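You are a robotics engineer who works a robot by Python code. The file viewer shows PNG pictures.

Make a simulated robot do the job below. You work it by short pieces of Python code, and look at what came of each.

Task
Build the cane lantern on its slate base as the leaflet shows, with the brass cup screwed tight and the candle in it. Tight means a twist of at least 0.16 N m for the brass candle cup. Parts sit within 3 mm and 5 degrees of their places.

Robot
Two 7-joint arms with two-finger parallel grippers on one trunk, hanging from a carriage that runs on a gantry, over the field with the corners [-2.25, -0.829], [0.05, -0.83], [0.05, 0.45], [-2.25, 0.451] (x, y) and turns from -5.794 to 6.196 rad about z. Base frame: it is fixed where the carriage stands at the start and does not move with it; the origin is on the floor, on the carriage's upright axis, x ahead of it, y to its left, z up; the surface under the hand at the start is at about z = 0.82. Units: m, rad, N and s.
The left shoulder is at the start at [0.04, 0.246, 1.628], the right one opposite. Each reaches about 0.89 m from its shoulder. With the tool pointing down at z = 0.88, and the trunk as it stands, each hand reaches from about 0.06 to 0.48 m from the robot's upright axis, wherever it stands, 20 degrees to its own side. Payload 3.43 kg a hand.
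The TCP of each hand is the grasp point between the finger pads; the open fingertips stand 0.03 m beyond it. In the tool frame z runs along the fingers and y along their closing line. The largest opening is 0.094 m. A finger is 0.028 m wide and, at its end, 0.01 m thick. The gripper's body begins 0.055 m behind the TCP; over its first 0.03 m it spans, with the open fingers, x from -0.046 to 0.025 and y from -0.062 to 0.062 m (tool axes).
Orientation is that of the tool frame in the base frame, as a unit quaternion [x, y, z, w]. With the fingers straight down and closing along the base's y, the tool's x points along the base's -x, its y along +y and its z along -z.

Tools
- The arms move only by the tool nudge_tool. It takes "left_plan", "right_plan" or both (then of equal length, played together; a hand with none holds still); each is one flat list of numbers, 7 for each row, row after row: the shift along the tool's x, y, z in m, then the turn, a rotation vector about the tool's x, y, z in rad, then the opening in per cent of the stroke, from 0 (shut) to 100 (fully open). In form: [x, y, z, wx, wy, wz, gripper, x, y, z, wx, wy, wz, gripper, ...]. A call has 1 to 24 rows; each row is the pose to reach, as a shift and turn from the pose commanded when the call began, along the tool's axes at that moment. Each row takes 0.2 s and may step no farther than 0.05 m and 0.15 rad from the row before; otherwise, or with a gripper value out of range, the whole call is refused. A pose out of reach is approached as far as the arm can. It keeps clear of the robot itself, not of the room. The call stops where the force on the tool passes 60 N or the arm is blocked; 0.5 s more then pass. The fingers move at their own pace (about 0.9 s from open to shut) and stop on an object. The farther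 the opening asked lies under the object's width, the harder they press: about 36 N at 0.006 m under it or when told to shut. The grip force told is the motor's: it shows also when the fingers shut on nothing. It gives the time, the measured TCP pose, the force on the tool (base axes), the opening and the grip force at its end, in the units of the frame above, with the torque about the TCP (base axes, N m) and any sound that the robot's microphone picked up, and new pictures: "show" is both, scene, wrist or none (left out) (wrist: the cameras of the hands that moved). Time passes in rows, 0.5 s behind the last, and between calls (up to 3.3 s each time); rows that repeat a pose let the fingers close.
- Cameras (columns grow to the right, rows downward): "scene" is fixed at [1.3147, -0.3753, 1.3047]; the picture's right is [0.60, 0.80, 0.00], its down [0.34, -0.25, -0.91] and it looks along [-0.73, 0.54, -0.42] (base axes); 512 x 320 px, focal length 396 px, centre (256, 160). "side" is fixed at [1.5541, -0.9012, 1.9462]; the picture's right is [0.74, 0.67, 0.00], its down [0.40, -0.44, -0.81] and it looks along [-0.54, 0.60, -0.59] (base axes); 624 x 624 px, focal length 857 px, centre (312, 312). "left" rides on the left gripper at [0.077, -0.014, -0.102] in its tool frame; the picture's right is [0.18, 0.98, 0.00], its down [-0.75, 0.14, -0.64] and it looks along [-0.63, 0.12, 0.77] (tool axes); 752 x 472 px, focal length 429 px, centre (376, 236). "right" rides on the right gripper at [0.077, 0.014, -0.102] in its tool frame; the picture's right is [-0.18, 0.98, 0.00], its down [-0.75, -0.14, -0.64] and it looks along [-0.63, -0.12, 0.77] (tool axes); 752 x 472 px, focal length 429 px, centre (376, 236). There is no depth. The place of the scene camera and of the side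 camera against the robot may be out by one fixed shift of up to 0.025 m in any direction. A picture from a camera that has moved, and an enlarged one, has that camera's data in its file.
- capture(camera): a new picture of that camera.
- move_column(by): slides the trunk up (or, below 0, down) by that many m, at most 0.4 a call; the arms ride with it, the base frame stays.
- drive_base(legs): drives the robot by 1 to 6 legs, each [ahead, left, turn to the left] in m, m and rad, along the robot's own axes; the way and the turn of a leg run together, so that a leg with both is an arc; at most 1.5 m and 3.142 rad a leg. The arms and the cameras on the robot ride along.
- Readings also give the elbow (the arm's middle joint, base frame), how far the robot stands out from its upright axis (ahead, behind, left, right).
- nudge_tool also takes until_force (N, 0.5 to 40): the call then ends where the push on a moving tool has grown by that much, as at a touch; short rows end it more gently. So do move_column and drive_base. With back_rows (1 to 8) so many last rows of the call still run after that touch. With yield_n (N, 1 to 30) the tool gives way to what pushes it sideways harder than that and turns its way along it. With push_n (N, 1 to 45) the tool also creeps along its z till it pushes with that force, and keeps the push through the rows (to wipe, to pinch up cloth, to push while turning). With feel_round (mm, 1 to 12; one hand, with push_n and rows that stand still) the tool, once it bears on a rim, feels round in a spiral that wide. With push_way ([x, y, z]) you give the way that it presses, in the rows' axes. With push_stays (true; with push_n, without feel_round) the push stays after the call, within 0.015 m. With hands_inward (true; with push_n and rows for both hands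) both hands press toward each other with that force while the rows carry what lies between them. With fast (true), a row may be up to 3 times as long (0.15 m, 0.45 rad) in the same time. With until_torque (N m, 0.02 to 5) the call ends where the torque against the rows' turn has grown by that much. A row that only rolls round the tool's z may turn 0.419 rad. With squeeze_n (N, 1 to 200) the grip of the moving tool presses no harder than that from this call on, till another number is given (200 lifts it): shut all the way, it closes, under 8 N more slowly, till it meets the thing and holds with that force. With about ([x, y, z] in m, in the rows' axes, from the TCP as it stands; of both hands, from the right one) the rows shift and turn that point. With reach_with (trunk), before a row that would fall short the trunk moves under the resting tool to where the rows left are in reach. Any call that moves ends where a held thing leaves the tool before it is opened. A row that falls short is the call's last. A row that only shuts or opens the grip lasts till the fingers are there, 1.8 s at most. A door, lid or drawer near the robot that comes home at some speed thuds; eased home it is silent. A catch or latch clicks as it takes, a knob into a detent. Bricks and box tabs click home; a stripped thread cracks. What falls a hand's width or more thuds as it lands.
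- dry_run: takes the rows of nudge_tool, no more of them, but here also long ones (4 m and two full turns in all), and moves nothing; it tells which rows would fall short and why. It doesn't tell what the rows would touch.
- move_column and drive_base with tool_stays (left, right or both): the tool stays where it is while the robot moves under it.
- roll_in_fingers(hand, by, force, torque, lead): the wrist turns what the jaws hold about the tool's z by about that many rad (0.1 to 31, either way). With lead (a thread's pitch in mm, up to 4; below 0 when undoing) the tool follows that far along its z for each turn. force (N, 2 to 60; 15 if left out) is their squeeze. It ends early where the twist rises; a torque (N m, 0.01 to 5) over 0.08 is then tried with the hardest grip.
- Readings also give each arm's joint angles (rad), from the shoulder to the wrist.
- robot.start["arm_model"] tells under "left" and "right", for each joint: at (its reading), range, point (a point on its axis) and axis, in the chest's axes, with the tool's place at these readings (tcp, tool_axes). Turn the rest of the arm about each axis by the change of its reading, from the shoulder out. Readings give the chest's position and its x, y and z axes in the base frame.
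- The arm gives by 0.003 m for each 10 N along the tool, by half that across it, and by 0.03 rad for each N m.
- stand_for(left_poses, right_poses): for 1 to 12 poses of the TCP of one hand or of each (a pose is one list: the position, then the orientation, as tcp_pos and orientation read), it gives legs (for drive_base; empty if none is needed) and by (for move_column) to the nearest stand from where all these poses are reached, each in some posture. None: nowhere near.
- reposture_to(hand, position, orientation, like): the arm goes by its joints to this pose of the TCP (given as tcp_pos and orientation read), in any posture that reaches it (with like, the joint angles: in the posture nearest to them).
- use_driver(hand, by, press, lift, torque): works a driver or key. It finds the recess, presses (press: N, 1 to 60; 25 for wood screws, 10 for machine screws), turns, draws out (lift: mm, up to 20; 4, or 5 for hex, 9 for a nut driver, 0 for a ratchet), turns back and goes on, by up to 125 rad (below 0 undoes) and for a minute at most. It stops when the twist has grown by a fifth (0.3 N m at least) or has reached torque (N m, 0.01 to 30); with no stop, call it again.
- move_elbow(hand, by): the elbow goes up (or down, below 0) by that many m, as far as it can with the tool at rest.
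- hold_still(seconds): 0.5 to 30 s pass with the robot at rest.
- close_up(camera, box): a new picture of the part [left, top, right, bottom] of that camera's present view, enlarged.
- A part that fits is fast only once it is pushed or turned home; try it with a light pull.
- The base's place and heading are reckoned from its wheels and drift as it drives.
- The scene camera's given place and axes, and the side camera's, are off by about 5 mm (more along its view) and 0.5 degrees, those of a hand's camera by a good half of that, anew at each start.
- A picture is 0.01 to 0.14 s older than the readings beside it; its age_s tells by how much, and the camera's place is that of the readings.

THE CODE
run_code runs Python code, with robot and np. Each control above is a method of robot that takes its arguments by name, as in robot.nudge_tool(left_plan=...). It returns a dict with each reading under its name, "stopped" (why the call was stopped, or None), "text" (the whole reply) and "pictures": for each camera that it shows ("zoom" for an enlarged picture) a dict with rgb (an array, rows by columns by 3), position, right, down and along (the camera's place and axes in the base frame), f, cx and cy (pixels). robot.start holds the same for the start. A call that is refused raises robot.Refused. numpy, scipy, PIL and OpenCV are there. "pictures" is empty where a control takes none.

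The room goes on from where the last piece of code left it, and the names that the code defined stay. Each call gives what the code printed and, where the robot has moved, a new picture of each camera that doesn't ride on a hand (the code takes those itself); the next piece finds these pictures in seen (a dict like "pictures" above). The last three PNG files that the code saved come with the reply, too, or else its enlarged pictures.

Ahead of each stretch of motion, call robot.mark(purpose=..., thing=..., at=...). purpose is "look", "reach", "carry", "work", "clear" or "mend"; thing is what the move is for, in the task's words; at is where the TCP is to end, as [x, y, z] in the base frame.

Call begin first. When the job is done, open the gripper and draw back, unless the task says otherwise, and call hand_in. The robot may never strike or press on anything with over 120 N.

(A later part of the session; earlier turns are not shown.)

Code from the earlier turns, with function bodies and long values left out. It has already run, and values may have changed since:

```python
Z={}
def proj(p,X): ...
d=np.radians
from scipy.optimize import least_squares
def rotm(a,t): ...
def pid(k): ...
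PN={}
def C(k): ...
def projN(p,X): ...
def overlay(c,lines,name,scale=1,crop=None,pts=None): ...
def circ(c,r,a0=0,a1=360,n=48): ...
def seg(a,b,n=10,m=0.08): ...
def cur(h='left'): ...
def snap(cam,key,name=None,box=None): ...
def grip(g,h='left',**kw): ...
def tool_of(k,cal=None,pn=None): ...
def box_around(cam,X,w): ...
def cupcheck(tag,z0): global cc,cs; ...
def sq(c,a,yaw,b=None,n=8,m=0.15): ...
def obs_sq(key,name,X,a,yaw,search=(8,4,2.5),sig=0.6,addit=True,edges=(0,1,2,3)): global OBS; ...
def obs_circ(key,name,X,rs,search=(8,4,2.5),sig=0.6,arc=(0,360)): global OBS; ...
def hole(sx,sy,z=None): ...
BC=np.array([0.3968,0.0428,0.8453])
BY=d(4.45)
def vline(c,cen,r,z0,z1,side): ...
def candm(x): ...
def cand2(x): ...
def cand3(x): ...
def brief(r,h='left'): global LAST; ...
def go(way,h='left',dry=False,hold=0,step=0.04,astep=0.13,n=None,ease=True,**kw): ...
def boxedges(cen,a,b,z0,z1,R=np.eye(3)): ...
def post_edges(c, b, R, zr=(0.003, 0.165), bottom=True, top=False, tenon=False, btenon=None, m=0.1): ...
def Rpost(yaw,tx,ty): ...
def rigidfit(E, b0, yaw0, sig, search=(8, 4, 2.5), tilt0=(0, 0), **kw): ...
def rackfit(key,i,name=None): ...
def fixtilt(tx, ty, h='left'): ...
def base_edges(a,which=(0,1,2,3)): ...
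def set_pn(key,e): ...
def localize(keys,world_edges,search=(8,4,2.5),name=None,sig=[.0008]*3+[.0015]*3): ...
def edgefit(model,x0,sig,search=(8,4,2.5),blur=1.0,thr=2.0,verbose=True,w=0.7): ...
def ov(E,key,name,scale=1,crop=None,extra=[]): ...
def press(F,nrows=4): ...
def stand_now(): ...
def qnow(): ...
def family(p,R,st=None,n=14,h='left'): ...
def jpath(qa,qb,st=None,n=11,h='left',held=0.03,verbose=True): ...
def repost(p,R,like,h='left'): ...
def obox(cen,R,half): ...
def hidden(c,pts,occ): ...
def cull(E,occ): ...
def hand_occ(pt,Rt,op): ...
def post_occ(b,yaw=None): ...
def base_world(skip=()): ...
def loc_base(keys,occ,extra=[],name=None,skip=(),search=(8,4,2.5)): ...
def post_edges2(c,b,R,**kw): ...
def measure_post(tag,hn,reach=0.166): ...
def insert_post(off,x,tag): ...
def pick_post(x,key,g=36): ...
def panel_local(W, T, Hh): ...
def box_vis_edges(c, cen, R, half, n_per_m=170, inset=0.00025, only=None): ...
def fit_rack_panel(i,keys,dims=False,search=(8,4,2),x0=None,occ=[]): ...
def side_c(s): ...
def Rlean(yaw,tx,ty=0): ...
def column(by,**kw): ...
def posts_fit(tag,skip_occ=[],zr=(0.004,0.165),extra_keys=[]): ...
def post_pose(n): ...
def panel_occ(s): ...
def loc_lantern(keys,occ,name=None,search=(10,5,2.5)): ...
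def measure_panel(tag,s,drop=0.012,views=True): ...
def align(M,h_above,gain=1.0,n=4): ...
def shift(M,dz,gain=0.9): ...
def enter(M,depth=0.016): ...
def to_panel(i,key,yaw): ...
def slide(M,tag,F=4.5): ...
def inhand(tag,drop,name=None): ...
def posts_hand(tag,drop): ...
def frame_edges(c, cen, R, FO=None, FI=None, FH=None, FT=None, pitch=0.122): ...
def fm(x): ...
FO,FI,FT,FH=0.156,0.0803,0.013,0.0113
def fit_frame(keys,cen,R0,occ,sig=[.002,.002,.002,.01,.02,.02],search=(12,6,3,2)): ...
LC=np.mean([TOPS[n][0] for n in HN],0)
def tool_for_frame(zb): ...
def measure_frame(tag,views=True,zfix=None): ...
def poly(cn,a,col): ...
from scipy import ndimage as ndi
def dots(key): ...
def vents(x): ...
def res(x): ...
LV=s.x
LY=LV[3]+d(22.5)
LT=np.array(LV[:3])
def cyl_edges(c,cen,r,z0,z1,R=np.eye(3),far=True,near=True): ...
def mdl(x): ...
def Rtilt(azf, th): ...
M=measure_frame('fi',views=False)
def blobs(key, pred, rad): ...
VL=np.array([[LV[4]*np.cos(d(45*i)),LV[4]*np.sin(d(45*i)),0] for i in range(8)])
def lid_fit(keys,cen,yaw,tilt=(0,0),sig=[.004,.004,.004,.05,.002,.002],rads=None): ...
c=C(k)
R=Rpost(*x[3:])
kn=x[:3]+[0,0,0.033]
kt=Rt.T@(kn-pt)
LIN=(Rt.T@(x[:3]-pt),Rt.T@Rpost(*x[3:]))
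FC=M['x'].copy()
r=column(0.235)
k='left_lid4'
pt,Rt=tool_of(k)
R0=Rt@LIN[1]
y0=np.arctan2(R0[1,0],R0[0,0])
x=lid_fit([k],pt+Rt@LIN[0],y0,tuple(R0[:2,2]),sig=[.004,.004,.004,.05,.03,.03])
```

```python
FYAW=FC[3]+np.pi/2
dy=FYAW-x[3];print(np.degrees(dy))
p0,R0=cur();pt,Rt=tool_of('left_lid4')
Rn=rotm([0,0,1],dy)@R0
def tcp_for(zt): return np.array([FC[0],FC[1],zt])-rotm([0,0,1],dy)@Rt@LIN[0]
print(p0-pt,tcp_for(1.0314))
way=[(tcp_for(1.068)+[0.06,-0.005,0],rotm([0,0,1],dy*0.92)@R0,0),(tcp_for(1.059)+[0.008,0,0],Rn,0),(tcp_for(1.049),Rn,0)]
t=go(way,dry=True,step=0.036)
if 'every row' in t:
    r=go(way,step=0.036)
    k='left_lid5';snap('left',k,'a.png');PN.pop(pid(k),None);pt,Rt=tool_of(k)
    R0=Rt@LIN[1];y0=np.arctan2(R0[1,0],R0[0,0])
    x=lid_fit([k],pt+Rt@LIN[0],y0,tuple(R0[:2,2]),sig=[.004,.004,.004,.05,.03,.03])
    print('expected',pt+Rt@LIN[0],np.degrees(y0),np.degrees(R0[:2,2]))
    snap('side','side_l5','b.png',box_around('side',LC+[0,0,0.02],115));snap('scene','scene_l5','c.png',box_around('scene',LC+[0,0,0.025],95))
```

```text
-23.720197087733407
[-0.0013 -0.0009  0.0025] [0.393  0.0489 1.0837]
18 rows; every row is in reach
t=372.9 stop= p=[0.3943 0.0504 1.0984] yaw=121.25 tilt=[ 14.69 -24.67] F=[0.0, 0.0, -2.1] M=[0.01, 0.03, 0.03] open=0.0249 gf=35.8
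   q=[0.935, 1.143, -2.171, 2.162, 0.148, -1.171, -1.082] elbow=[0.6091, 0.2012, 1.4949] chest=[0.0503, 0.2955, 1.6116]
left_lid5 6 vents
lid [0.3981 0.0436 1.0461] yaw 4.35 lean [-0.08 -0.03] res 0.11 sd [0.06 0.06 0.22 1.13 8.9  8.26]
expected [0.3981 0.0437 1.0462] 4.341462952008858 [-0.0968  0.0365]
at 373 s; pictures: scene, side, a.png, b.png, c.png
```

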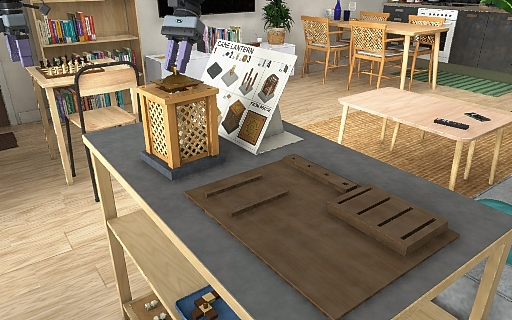

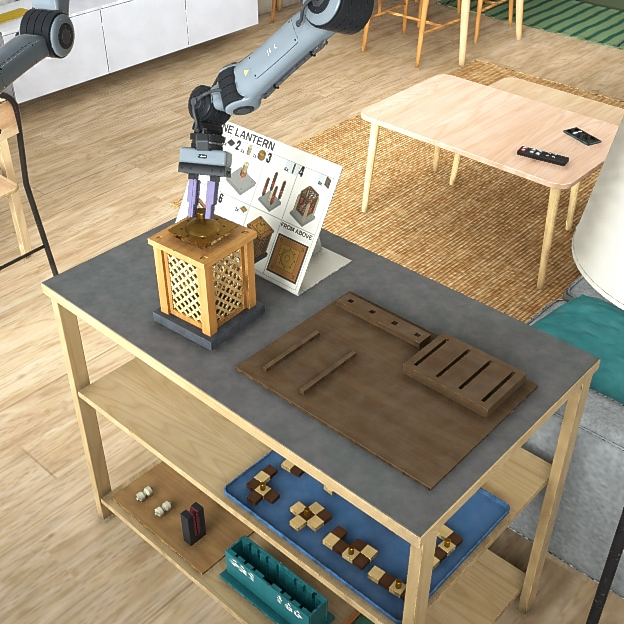

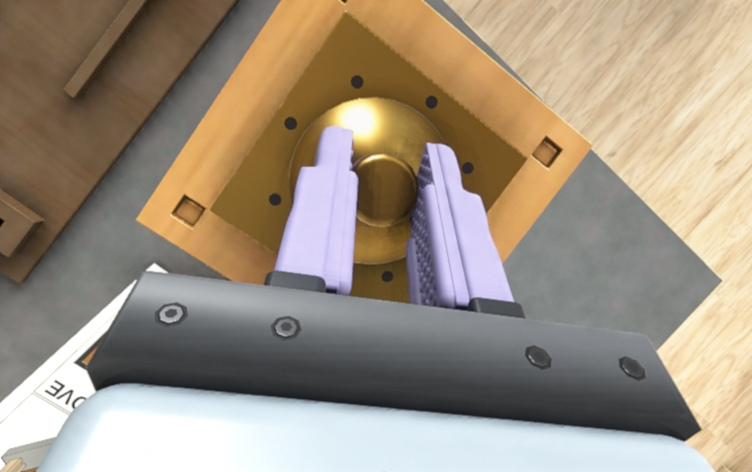

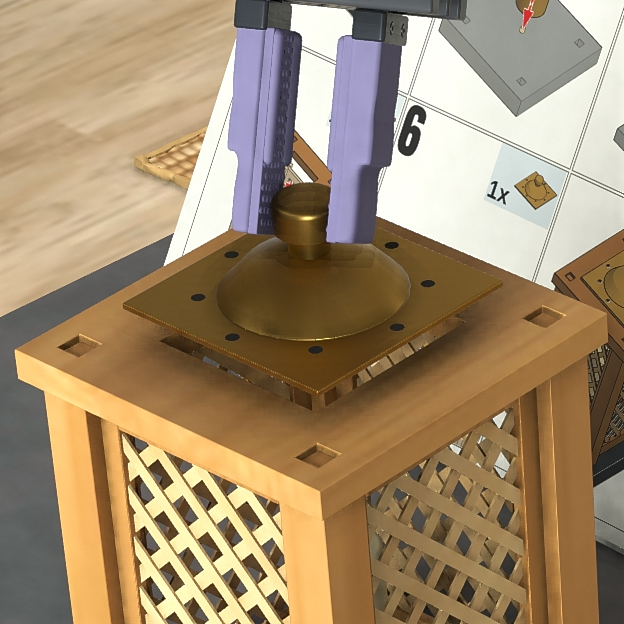

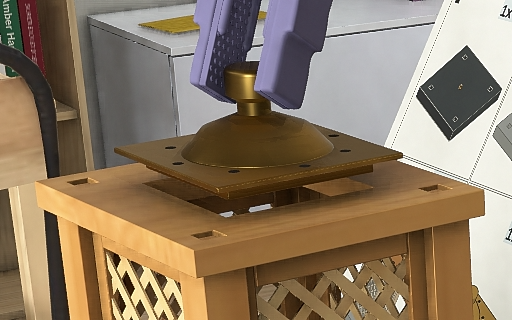

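```python
def lid_vs_frame(tag,views=True):
    kl='left_'+tag;snap('left',kl);PN.pop(pid(kl),None);pt,Rt=tool_of(kl)
    ks,kc='side_'+tag,'scene_'+tag
    snap('side',ks,None,box_around('side',LC+[0,0,0.02],115));snap('scene',kc,None,box_around('scene',LC+[0,0,0.025],95))
    R0=Rt@LIN[1];y0=np.arctan2(R0[1,0],R0[0,0])
    xl=lid_fit([kl],pt+Rt@LIN[0],y0,tuple(R0[:2,2]),sig=[.004,.004,.004,.05,.003,.003])
    Rl=Rpost(*xl[3:])
    occ=hand_occ(pt,Rt,0.025)+[obox(xl[:3]-[0,0,0.0015],Rl,[0.0515,0.0515,0.002]),obox(xl[:3]+[0,0,0.008],Rl,[0.03,0.03,0.009]),obox(xl[:3]+[0,0,0.028],Rl,[0.014,0.014,0.012]),obox(xl[:3]-[0,0,0.006],Rl,[0.041,0.041,0.003])]
    Rf=Rpost(FC[3],0,0)
    xf,E=fit_frame([kl],FC[:3],Rf,occ,sig=[.003,.003,.002,.01,.003,.003],search=(6,3,2))
    o1=xl[:3]-xf[:3];print('HAND lid-frame',o1*1000,'yaw',np.degrees(xl[3]-xf[3]-np.pi/2).round(2))
    if views: ov(E,kl,'a.png',1.6)
    xf2,E2=fit_frame([ks,kc],FC[:3],Rf,occ,search=(6,3,2))
    occ2=hand_occ(pt,Rt,0.025)+occ[-3:-1];E3=[]
    for k in(ks,kc):
        c=C(k);cen=xl[:3];Ls=sq([0,0,0],0.0994,0,n=16,m=0.05)+[circ(v,0.0022,0,360,10) for v in VL]
        E3+=cull([(c,cen+L@Rl.T) for L in Ls],[o for o in occ2])
    xl2,E3=rigidfit(E3,xl[:3],xl[3],[.002,.002,.002,.01,.01,.01],search=(6,3,2),tilt0=tuple(xl[4:]))
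    o2=xl2[:3]-xf2[:3];print('FIXED lid-frame',o2*1000,'yaw',np.degrees(xl2[3]-xf2[3]-np.pi/2).round(2),'lean',np.degrees(xl2[4:]).round(2))
    if views: ov(E2+E3,ks,'b.png',1.6);ov(E2+E3,kc,'c.png',2)
    return o1,o2,xl,xl2
o1,o2,xl,xl2=lid_vs_frame('l6')
```

```text
left_l6 6 vents
lid [0.3981 0.0436 1.0461] yaw 4.35 lean [-0.1   0.03] res 0.13 sd [0.05 0.05 0.21 1.11 2.85 2.84]
fit [ 0.3969  0.0424  1.0285 -1.494  -0.0007 -0.0003] n 103 med 0.25 sd [0.12 0.14 0.22 1.43 2.84 2.84]
HAND lid-frame [ 1.1842  1.189  17.5372] yaw -0.05
fit [ 0.3972  0.0421  1.0284 -1.492   0.0016  0.0024] n 513 med 0.27 sd [0.17 0.14 0.11 1.28 0.81 0.8 ]
fit [ 0.3987  0.0428  1.0458  0.0759 -0.0025  0.0033] n 186 med 0.33 sd [0.29 0.23 0.16 4.38 2.32 2.24]
FIXED lid-frame [ 1.4756  0.6922 17.4168] yaw -0.16 lean [-0.14  0.19]
at 373 s; pictures: a.png, b.png, c.png
```

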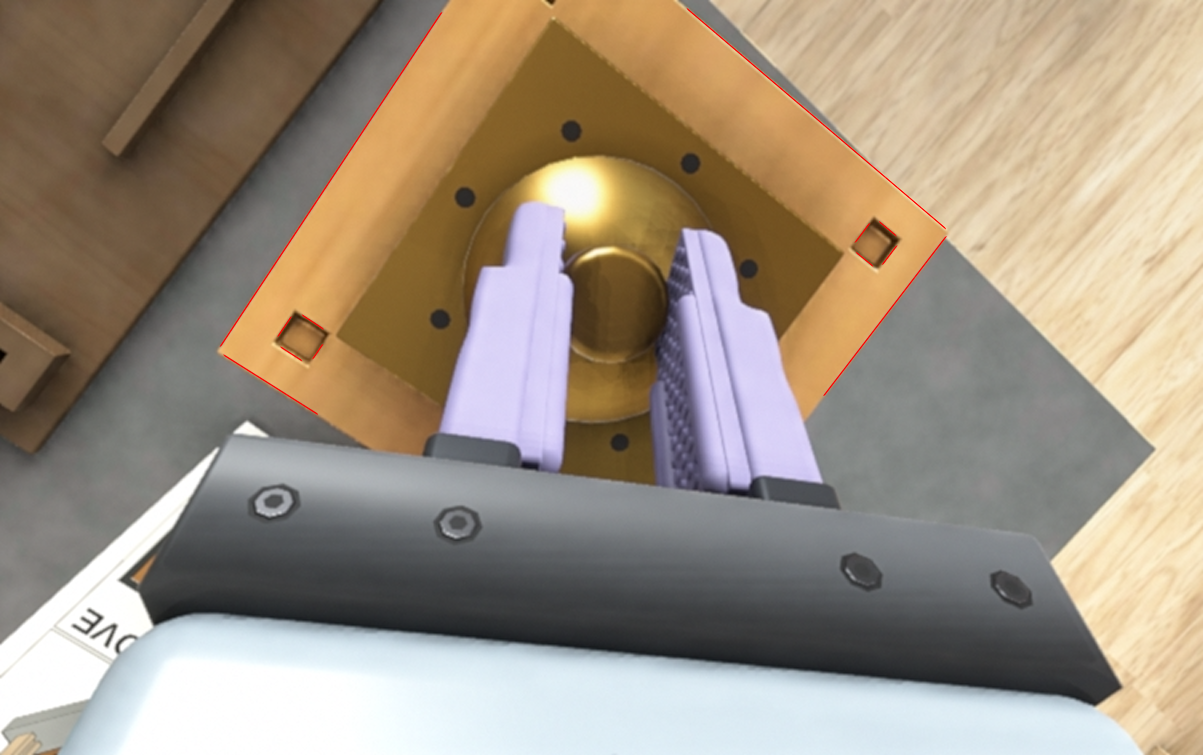

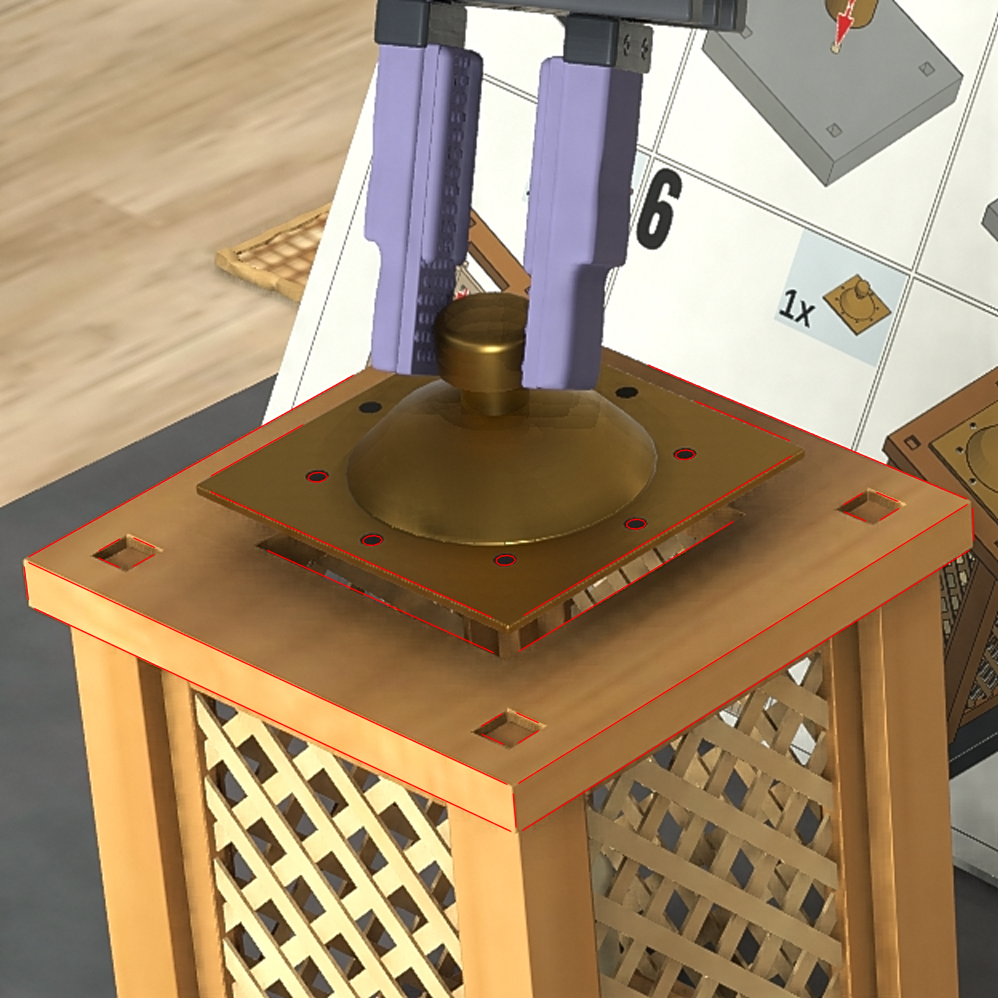

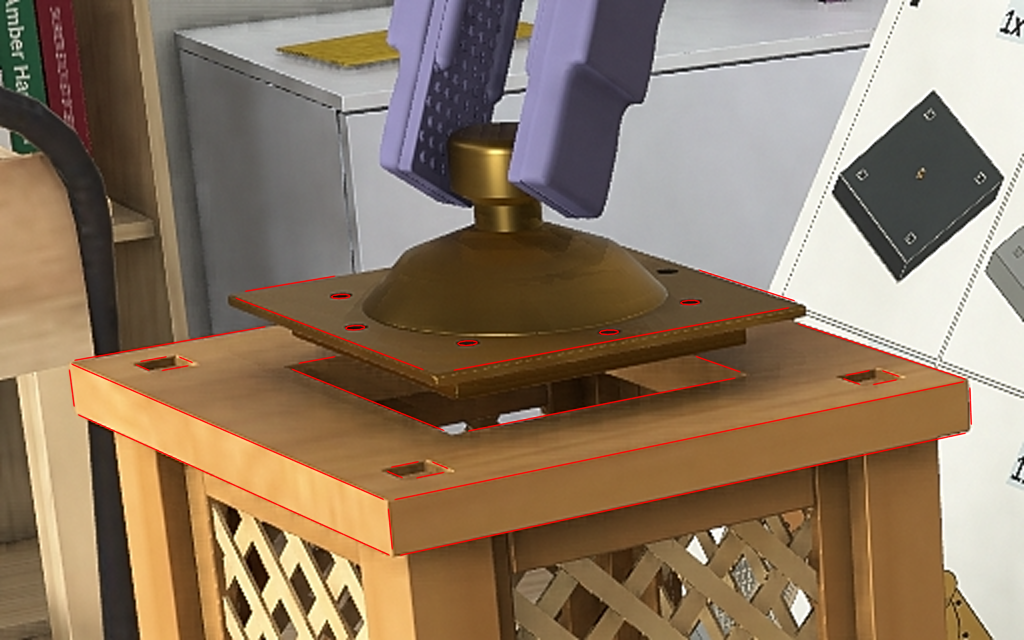

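```python
p,R=cur();pn=p-np.array([0.00125,0.00105,0])
r=go([(pn+[0,0,-0.002],R,0),(pn+[0,0,-0.005],R,0)],n=3,ease=False,until_force=3)
o1,o2,xl,xl2=lid_vs_frame('l7',views=False)
```

```text
t=373.9 stop= p=[0.3945 0.0491 1.0927] yaw=121.25 tilt=[ 14.69 -24.67] F=[0.7, 0.5, -0.8] M=[0.04, 0.02, -0.04] open=0.0249 gf=36.2
   q=[0.929, 1.131, -2.168, 2.143, 0.148, -1.166, -1.077] elbow=[0.6055, 0.1973, 1.4958] chest=[0.0503, 0.2955, 1.6116]
left_l7 6 vents
lid [0.3981 0.0421 1.0402] yaw 4.34 lean [-0.1   0.08] res 0.11 sd [0.05 0.05 0.21 1.11 2.86 2.84]
fit [ 0.3968  0.0425  1.028  -1.495  -0.0005 -0.0003] n 101 med 0.25 sd [0.12 0.14 0.22 1.43 2.84 2.84]
HAND lid-frame [ 1.2569 -0.4335 12.1862] yaw -0.01
fit [ 0.3971  0.0422  1.0284 -1.492   0.0018  0.0024] n 467 med 0.27 sd [0.18 0.15 0.11 1.31 0.86 0.82]
fit [ 0.3987  0.0413  1.0406  0.0744 -0.0014  0.0018] n 186 med 0.34 sd [0.3  0.23 0.16 4.39 2.45 2.49]
FIXED lid-frame [ 1.5462 -0.873  12.1342] yaw -0.25 lean [-0.08  0.1 ]
at 374 s; pictures: scene, side, 549_zoom.png, 550_zoom.png
```

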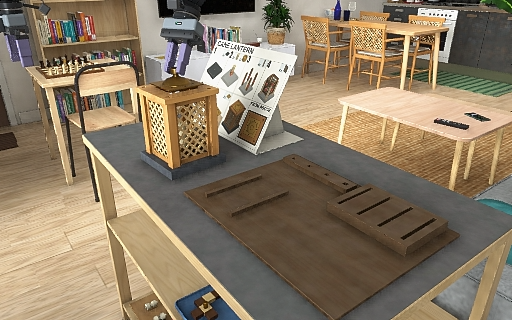

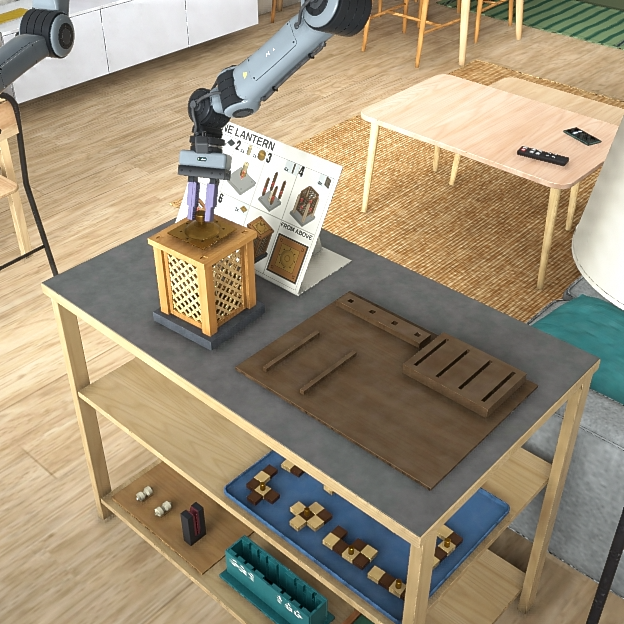

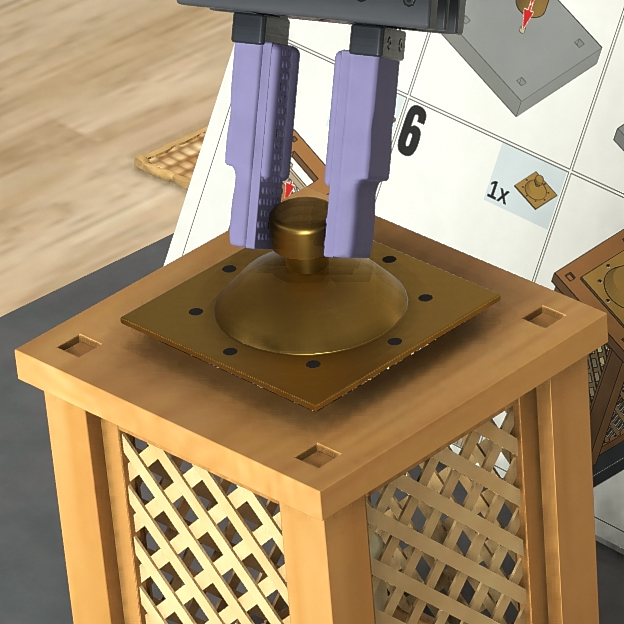

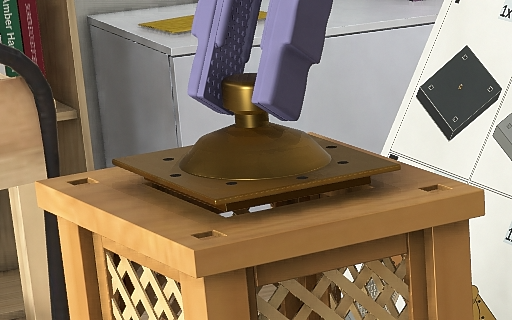

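```python
p,R=cur();pn=p+np.array([-0.0012,0.0003,0])
r=go([(pn+[0,0,-0.0005],R,0),(pn+[0,0,-0.0012],R,0)],n=2,ease=False,until_force=3)
o1,o2,xl,xl2=lid_vs_frame('l8',views=False)
```

```text
t=374.8 stop= p=[0.3928 0.0484 1.0929] yaw=121.25 tilt=[ 14.69 -24.67] F=[0.7, -0.4, -0.8] M=[0.01, 0.03, 0.0] open=0.0249 gf=36.2
   q=[0.929, 1.126, -2.171, 2.147, 0.155, -1.171, -1.079] elbow=[0.6044, 0.2, 1.4976] chest=[0.0503, 0.2955, 1.6116]
left_l8 6 vents
lid [0.3962 0.0422 1.0405] yaw 4.27 lean [-0.08  0.05] res 0.1 sd [0.05 0.05 0.22 1.1  2.86 2.84]
fit [ 0.397   0.042   1.0283 -1.4955 -0.0006 -0.0004] n 101 med 0.25 sd [0.12 0.14 0.22 1.42 2.86 2.84]
HAND lid-frame [-0.7873  0.1967 12.1807] yaw -0.05
fit [ 0.3972  0.0422  1.0284 -1.4921  0.0018  0.0024] n 467 med 0.26 sd [0.18 0.15 0.11 1.3  0.86 0.82]
fit [ 0.3969  0.0418  1.0405  0.0728 -0.0018  0.001 ] n 189 med 0.37 sd [0.3  0.23 0.16 4.48 2.37 2.45]
FIXED lid-frame [-0.2595 -0.3089 12.093 ] yaw -0.34 lean [-0.1   0.06]
at 375 s; pictures: scene, side, 554_zoom.png, 555_zoom.png
```

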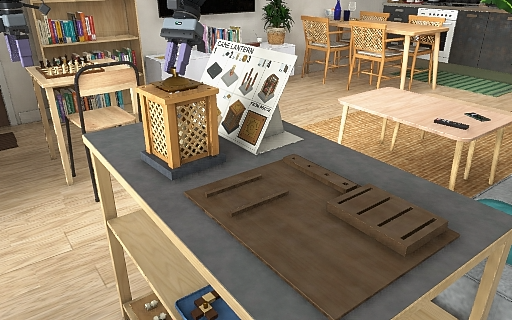

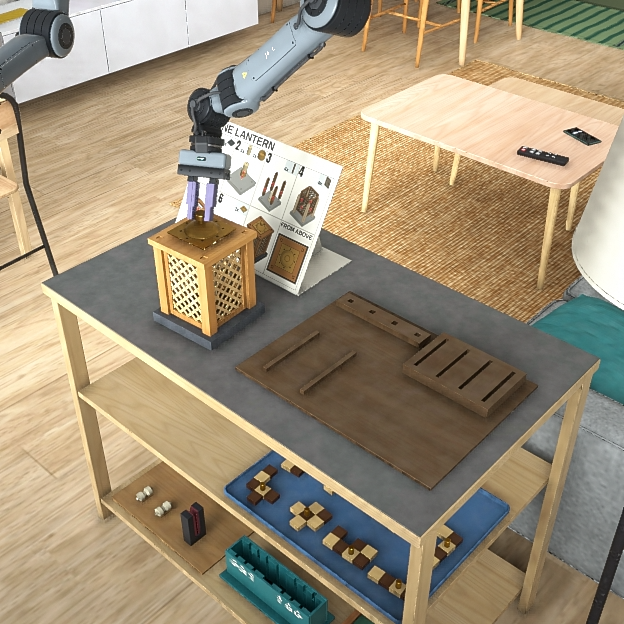

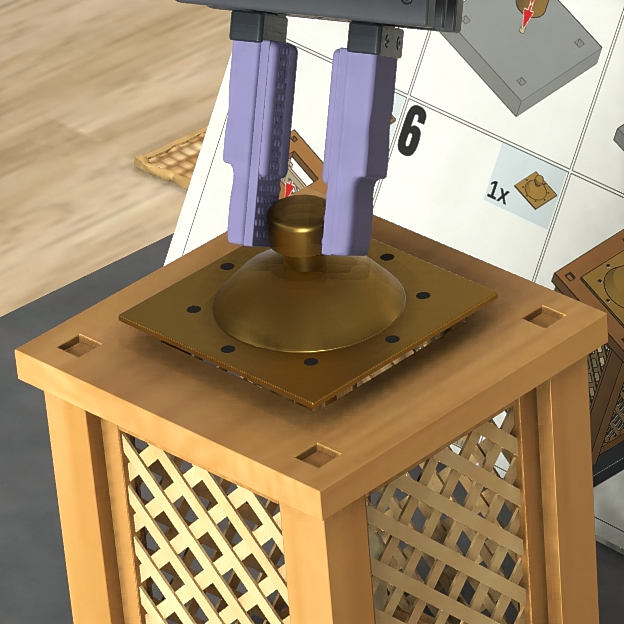

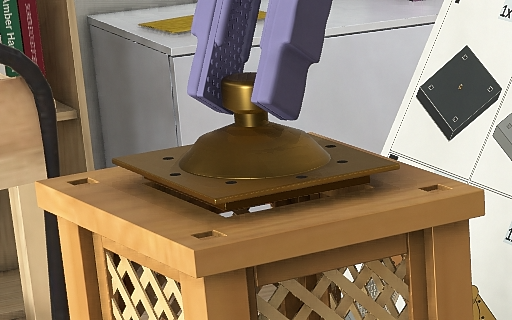

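```python
r=column(-0.012,until_force=4)
o1,o2,xl,xl2=lid_vs_frame('l9',views=True)
```

```text
t=376.3 stop=the force on the tool changed by as much as was asked; the commanded pose is now the measured one p=[0.3922 0.049  1.0841] yaw=121.36 tilt=[ 14.84 -24.85] F=[-0.4, 0.9, 0.2] M=[0.01, -0.05, -0.02] open=0.0249 gf=36.2
   q=[0.925, 1.127, -2.166, 2.147, 0.159, -1.173, -1.084] elbow=[0.6065, 0.2006, 1.4871] chest=[0.0504, 0.2966, 1.6028]
    ['stopped: the force on the tool changed by as much as was asked; the commanded pose is now the measured one']
left_l9 6 vents
lid [0.3963 0.0426 1.032 ] yaw 4.37 lean [-0.17  0.17] res 0.13 sd [0.05 0.05 0.21 1.13 2.85 2.89]
fit [ 0.3968  0.0427  1.0285 -1.4951 -0.0002 -0.0005] n 99 med 0.25 sd [0.12 0.15 0.21 1.36 2.88 2.82]
HAND lid-frame [-0.5069 -0.0506  3.4986] yaw 0.03
fit [ 0.3971  0.0421  1.0285 -1.4931  0.0017  0.0017] n 464 med 0.28 sd [0.18 0.15 0.11 1.27 0.82 0.77]
fit [ 0.3972  0.0414  1.0316  0.0728  0.0023 -0.0006] n 187 med 0.49 sd [0.33 0.25 0.18 4.59 2.65 2.45]
FIXED lid-frame [ 0.0093 -0.7221  3.1419] yaw -0.28 lean [ 0.13 -0.03]
at 376 s; pictures: scene, side, a.png, b.png, c.png
```

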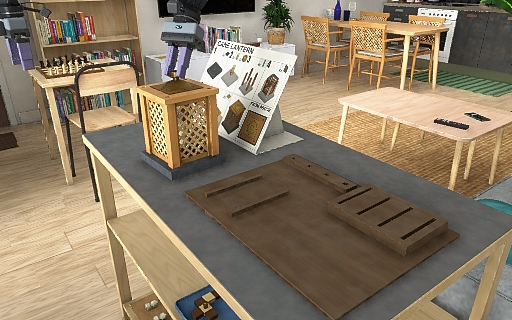

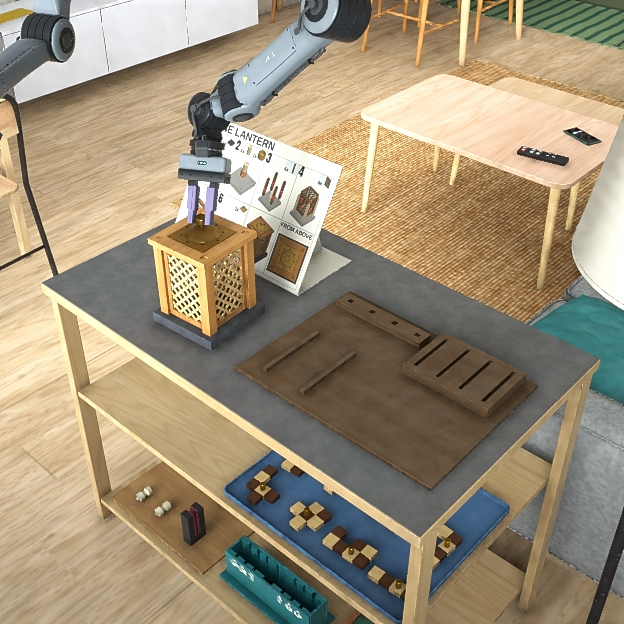

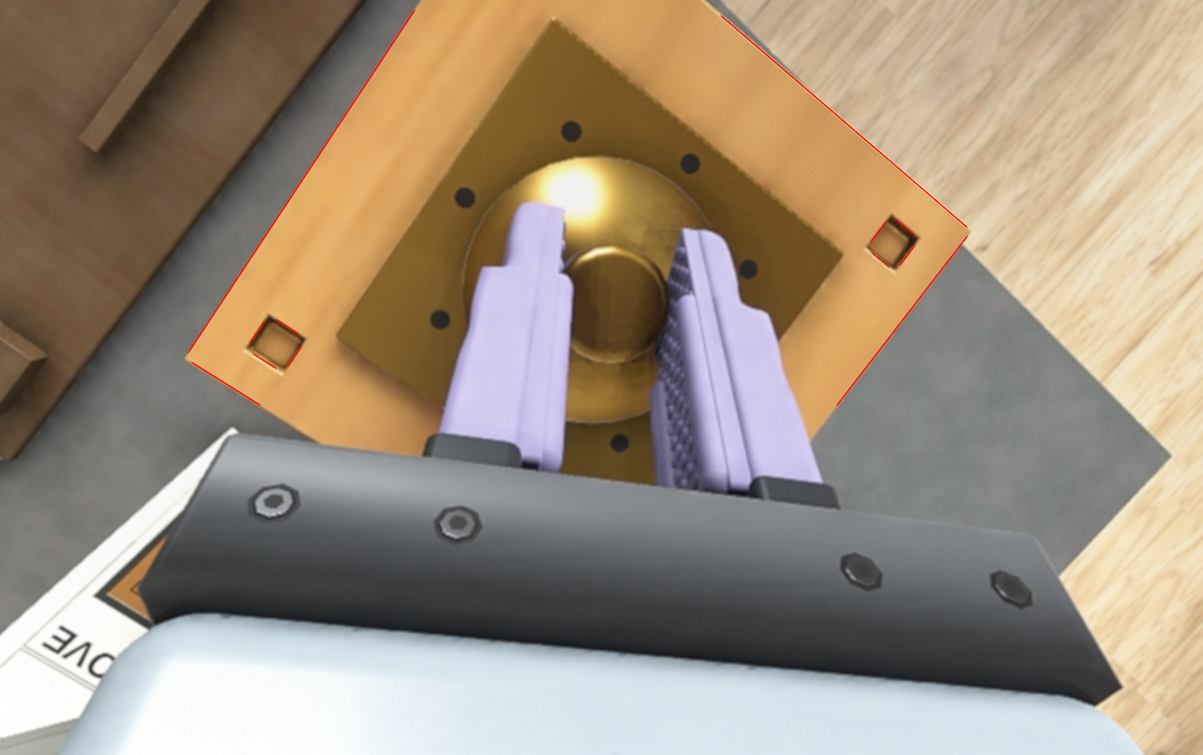

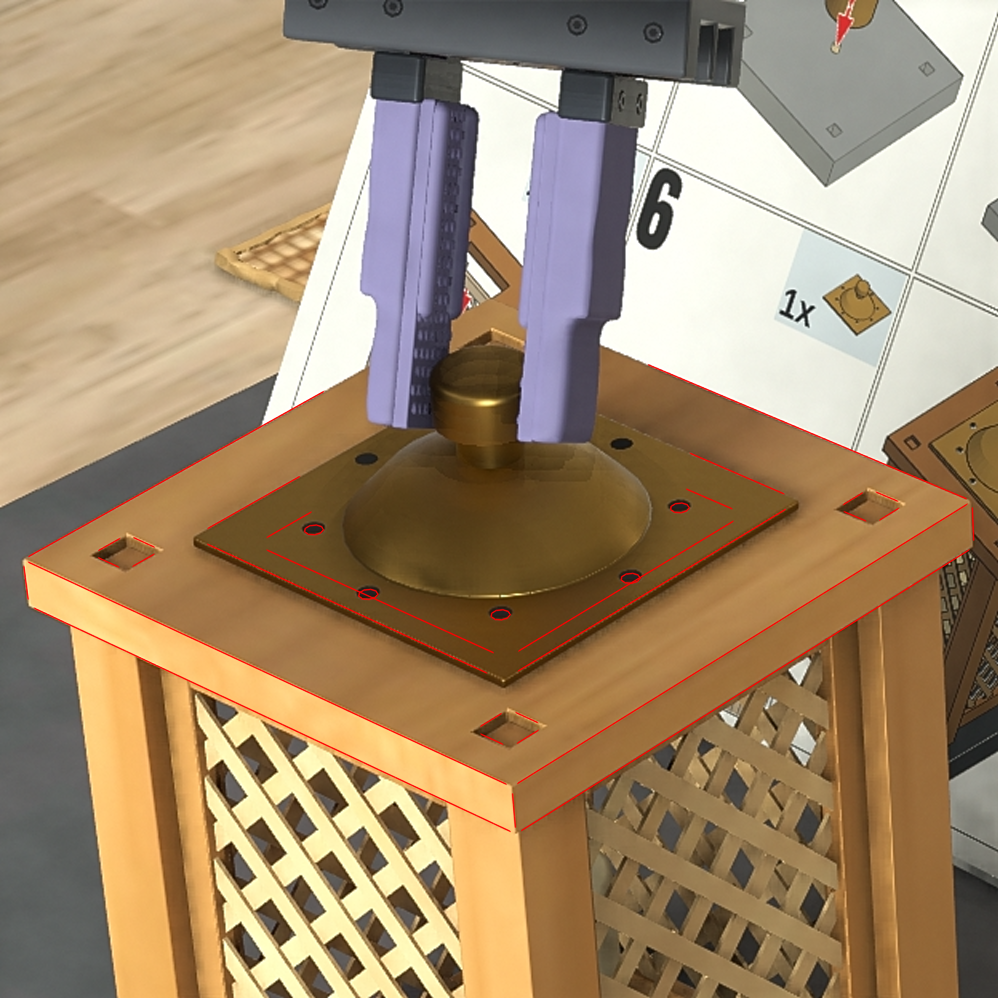

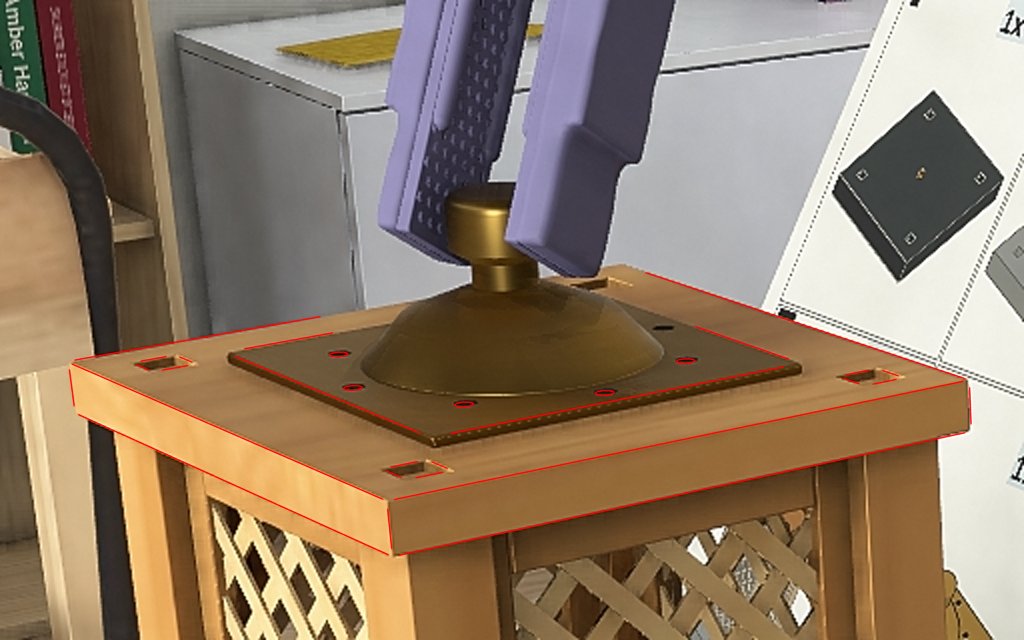

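```python
p0,R0=cur()
way=[(p0+[0,0,0.03]-R0[:,2]*0.01,R0,85),(p0+[0.035,0.008,0.075],R0,100),(p0+[0.17,0.02,0.11],R0,100)]
t=go(way,dry=True)
if 'every row' in t:
    robot.mark(purpose='clear',thing='brass lid',at=[float(v) for v in way[-1][0]])
    grip(60)
    r=go(way)
snap('side','side_end','b.png',box_around('side',BC+[0,0,0.105],185));snap('scene','scene_end','c.png',box_around('scene',BC+[0,0,0.105],200))
snap('side','side_leaf','a.png',[170,105,360,305])
```

```text
8 rows; every row is in reach
t=377.2 stop= p=[0.3922 0.049  1.0841] yaw=121.36 tilt=[ 14.84 -24.85] F=[0.4, -0.1, -0.1] M=[-0.03, 0.01, 0.01] open=0.0566 gf=0.1
   q=[0.925, 1.127, -2.168, 2.147, 0.159, -1.173, -1.084] elbow=[0.6065, 0.2006, 1.4871] chest=[0.0504, 0.2966, 1.6028]
    ['left_mean force: [0.31, 0.02, 0.04]']
t=379.2 stop= p=[0.5613 0.0696 1.1938] yaw=121.41 tilt=[ 14.69 -24.89] F=[0.2, 0.2, -0.6] M=[-0.01, -0.01, 0.01] open=0.0939 gf=0.1
   q=[1.018, 1.801, -1.904, 2.271, -0.236, -0.688, -1.164] elbow=[0.6289, 0.376, 1.6188] chest=[0.0504, 0.2966, 1.6028]
at 379 s; pictures: scene, side, b.png, c.png, a.png
```

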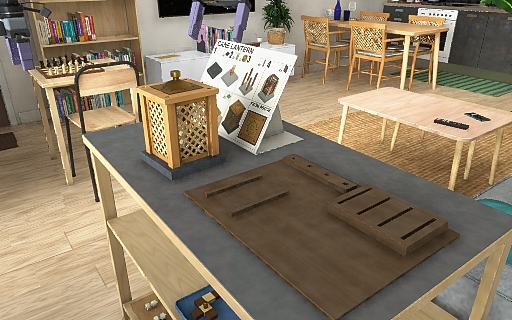

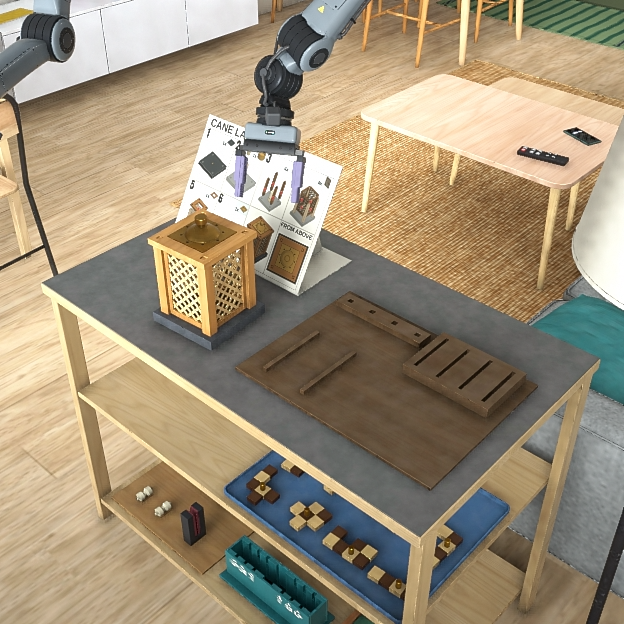

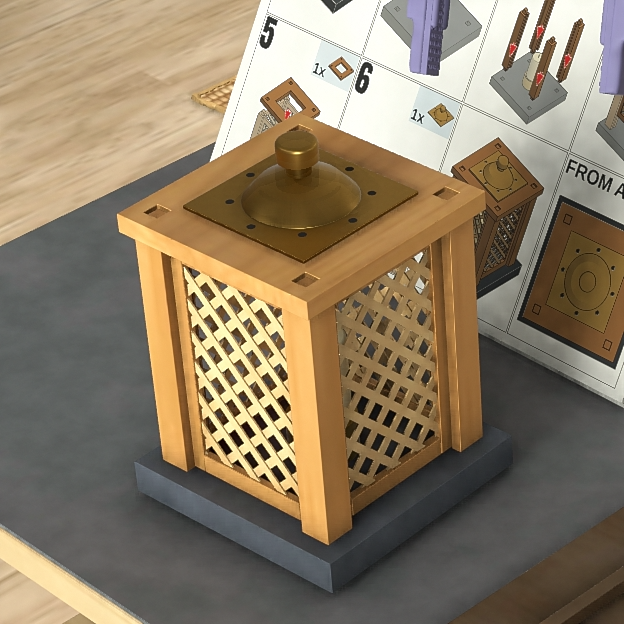

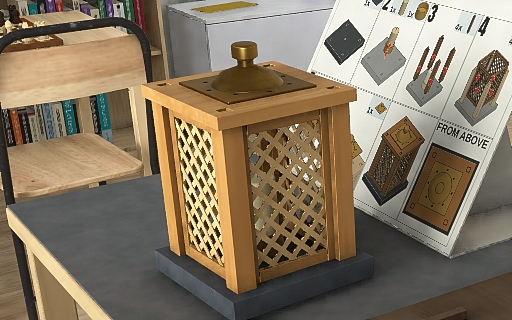

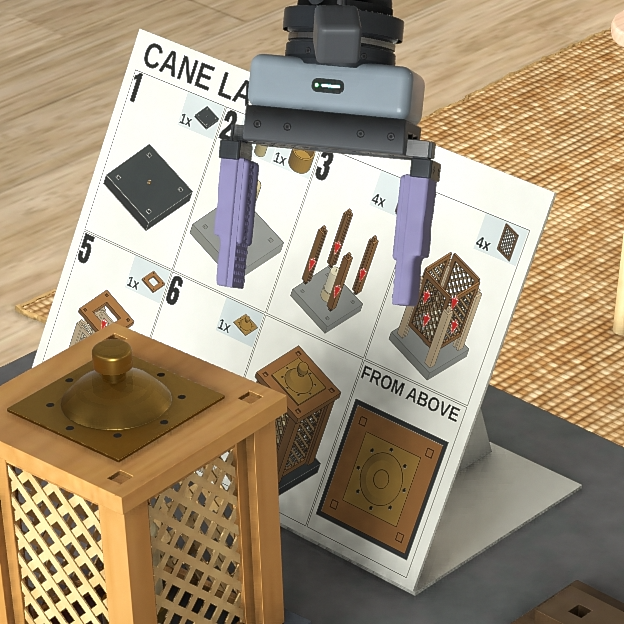

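```python
ks,kc='side_e2','scene_e2'
snap('side',ks,None,box_around('side',LC+[0,0,0.02],115));snap('scene',kc,None,box_around('scene',LC+[0,0,0.025],95))
cen=np.array([0.3968,0.042,1.0316]);Rl=Rpost(d(4.4),0,0)
occ=[obox(cen-[0,0,0.0015],Rl,[0.0515,0.0515,0.004]),obox(cen+[0,0,0.008],Rl,[0.03,0.03,0.009]),obox(cen+[0,0,0.028],Rl,[0.014,0.014,0.012])]
xf,E2=fit_frame([ks,kc],FC[:3],Rpost(FC[3],0,0),occ,search=(6,3,2))
E3=[]
for k in(ks,kc):
    c=C(k);E3+=cull([(c,cen+L@Rl.T) for L in sq([0,0,0],0.0994,0,n=16,m=0.05)+[circ(v,0.0022,0,360,10) for v in VL]],occ[1:])
xl2,E3=rigidfit(E3,cen,d(4.4),[.002,.002,.002,.01,.01,.01],search=(6,3,2))
print('frame top - base centre',(xf[:3]-BC)*1000,'yaw',np.degrees(xf[3]+np.pi/2-BY).round(2),'lean',np.degrees(xf[4:]).round(2))
print('lid - frame',(xl2[:3]-xf[:3])*1000,'yaw',np.degrees(xl2[3]-BY).round(2),'lean',np.degrees(xl2[4:]).round(2))
c=C(snap('scene','scene_e3',None,box_around('scene',BC+[0,0,0.05],90)) and 'scene_e3')
overlay(c,[seg(BC,BC+[0,0,0.1],10,0)],'b.png',2,None)
snap('left','left_end','a.png')
print(LAST['left_opening'],LAST['right_opening'])
```

```text
fit [ 0.3971  0.0422  1.0285 -1.4929  0.0018  0.0018] n 482 med 0.26 sd [0.18 0.15 0.11 1.16 0.72 0.7 ]
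fit [ 0.3972  0.0413  1.0317  0.0747  0.004  -0.0003] n 189 med 0.59 sd [0.33 0.26 0.18 4.55 2.64 2.42]
frame top - base centre [  0.3387  -0.6352 183.2233] yaw 0.01 lean [0.1 0.1]
lid - frame [ 0.0906 -0.8591  3.1361] yaw -0.17 lean [ 0.23 -0.02]
0.0939 0.0943
at 379 s; pictures: b.png, a.png
```

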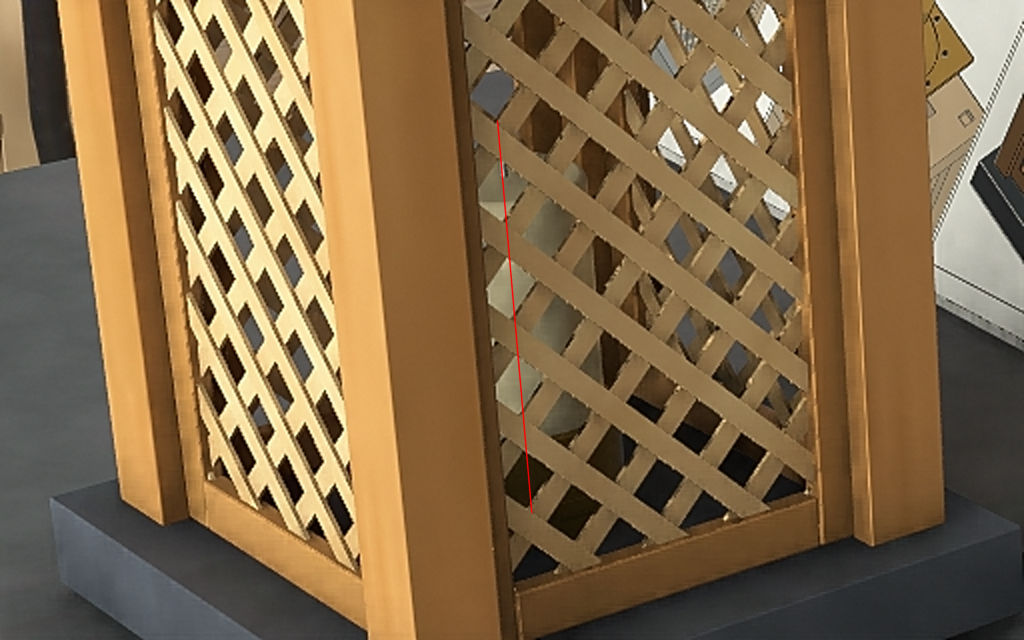

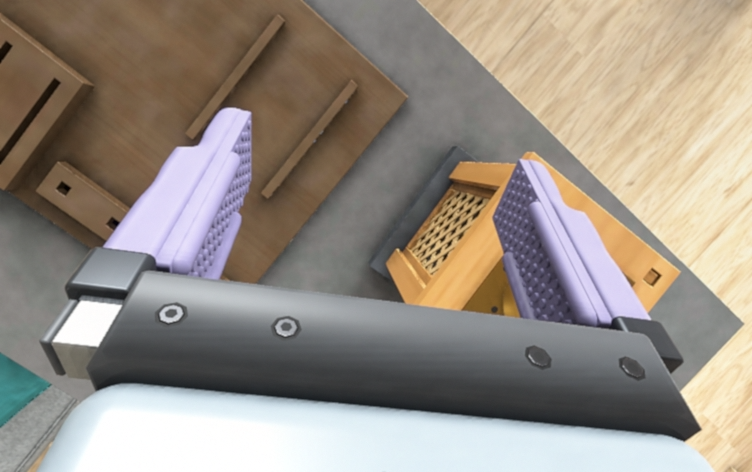

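Request:
hand_in()

```text
Handed in.
```

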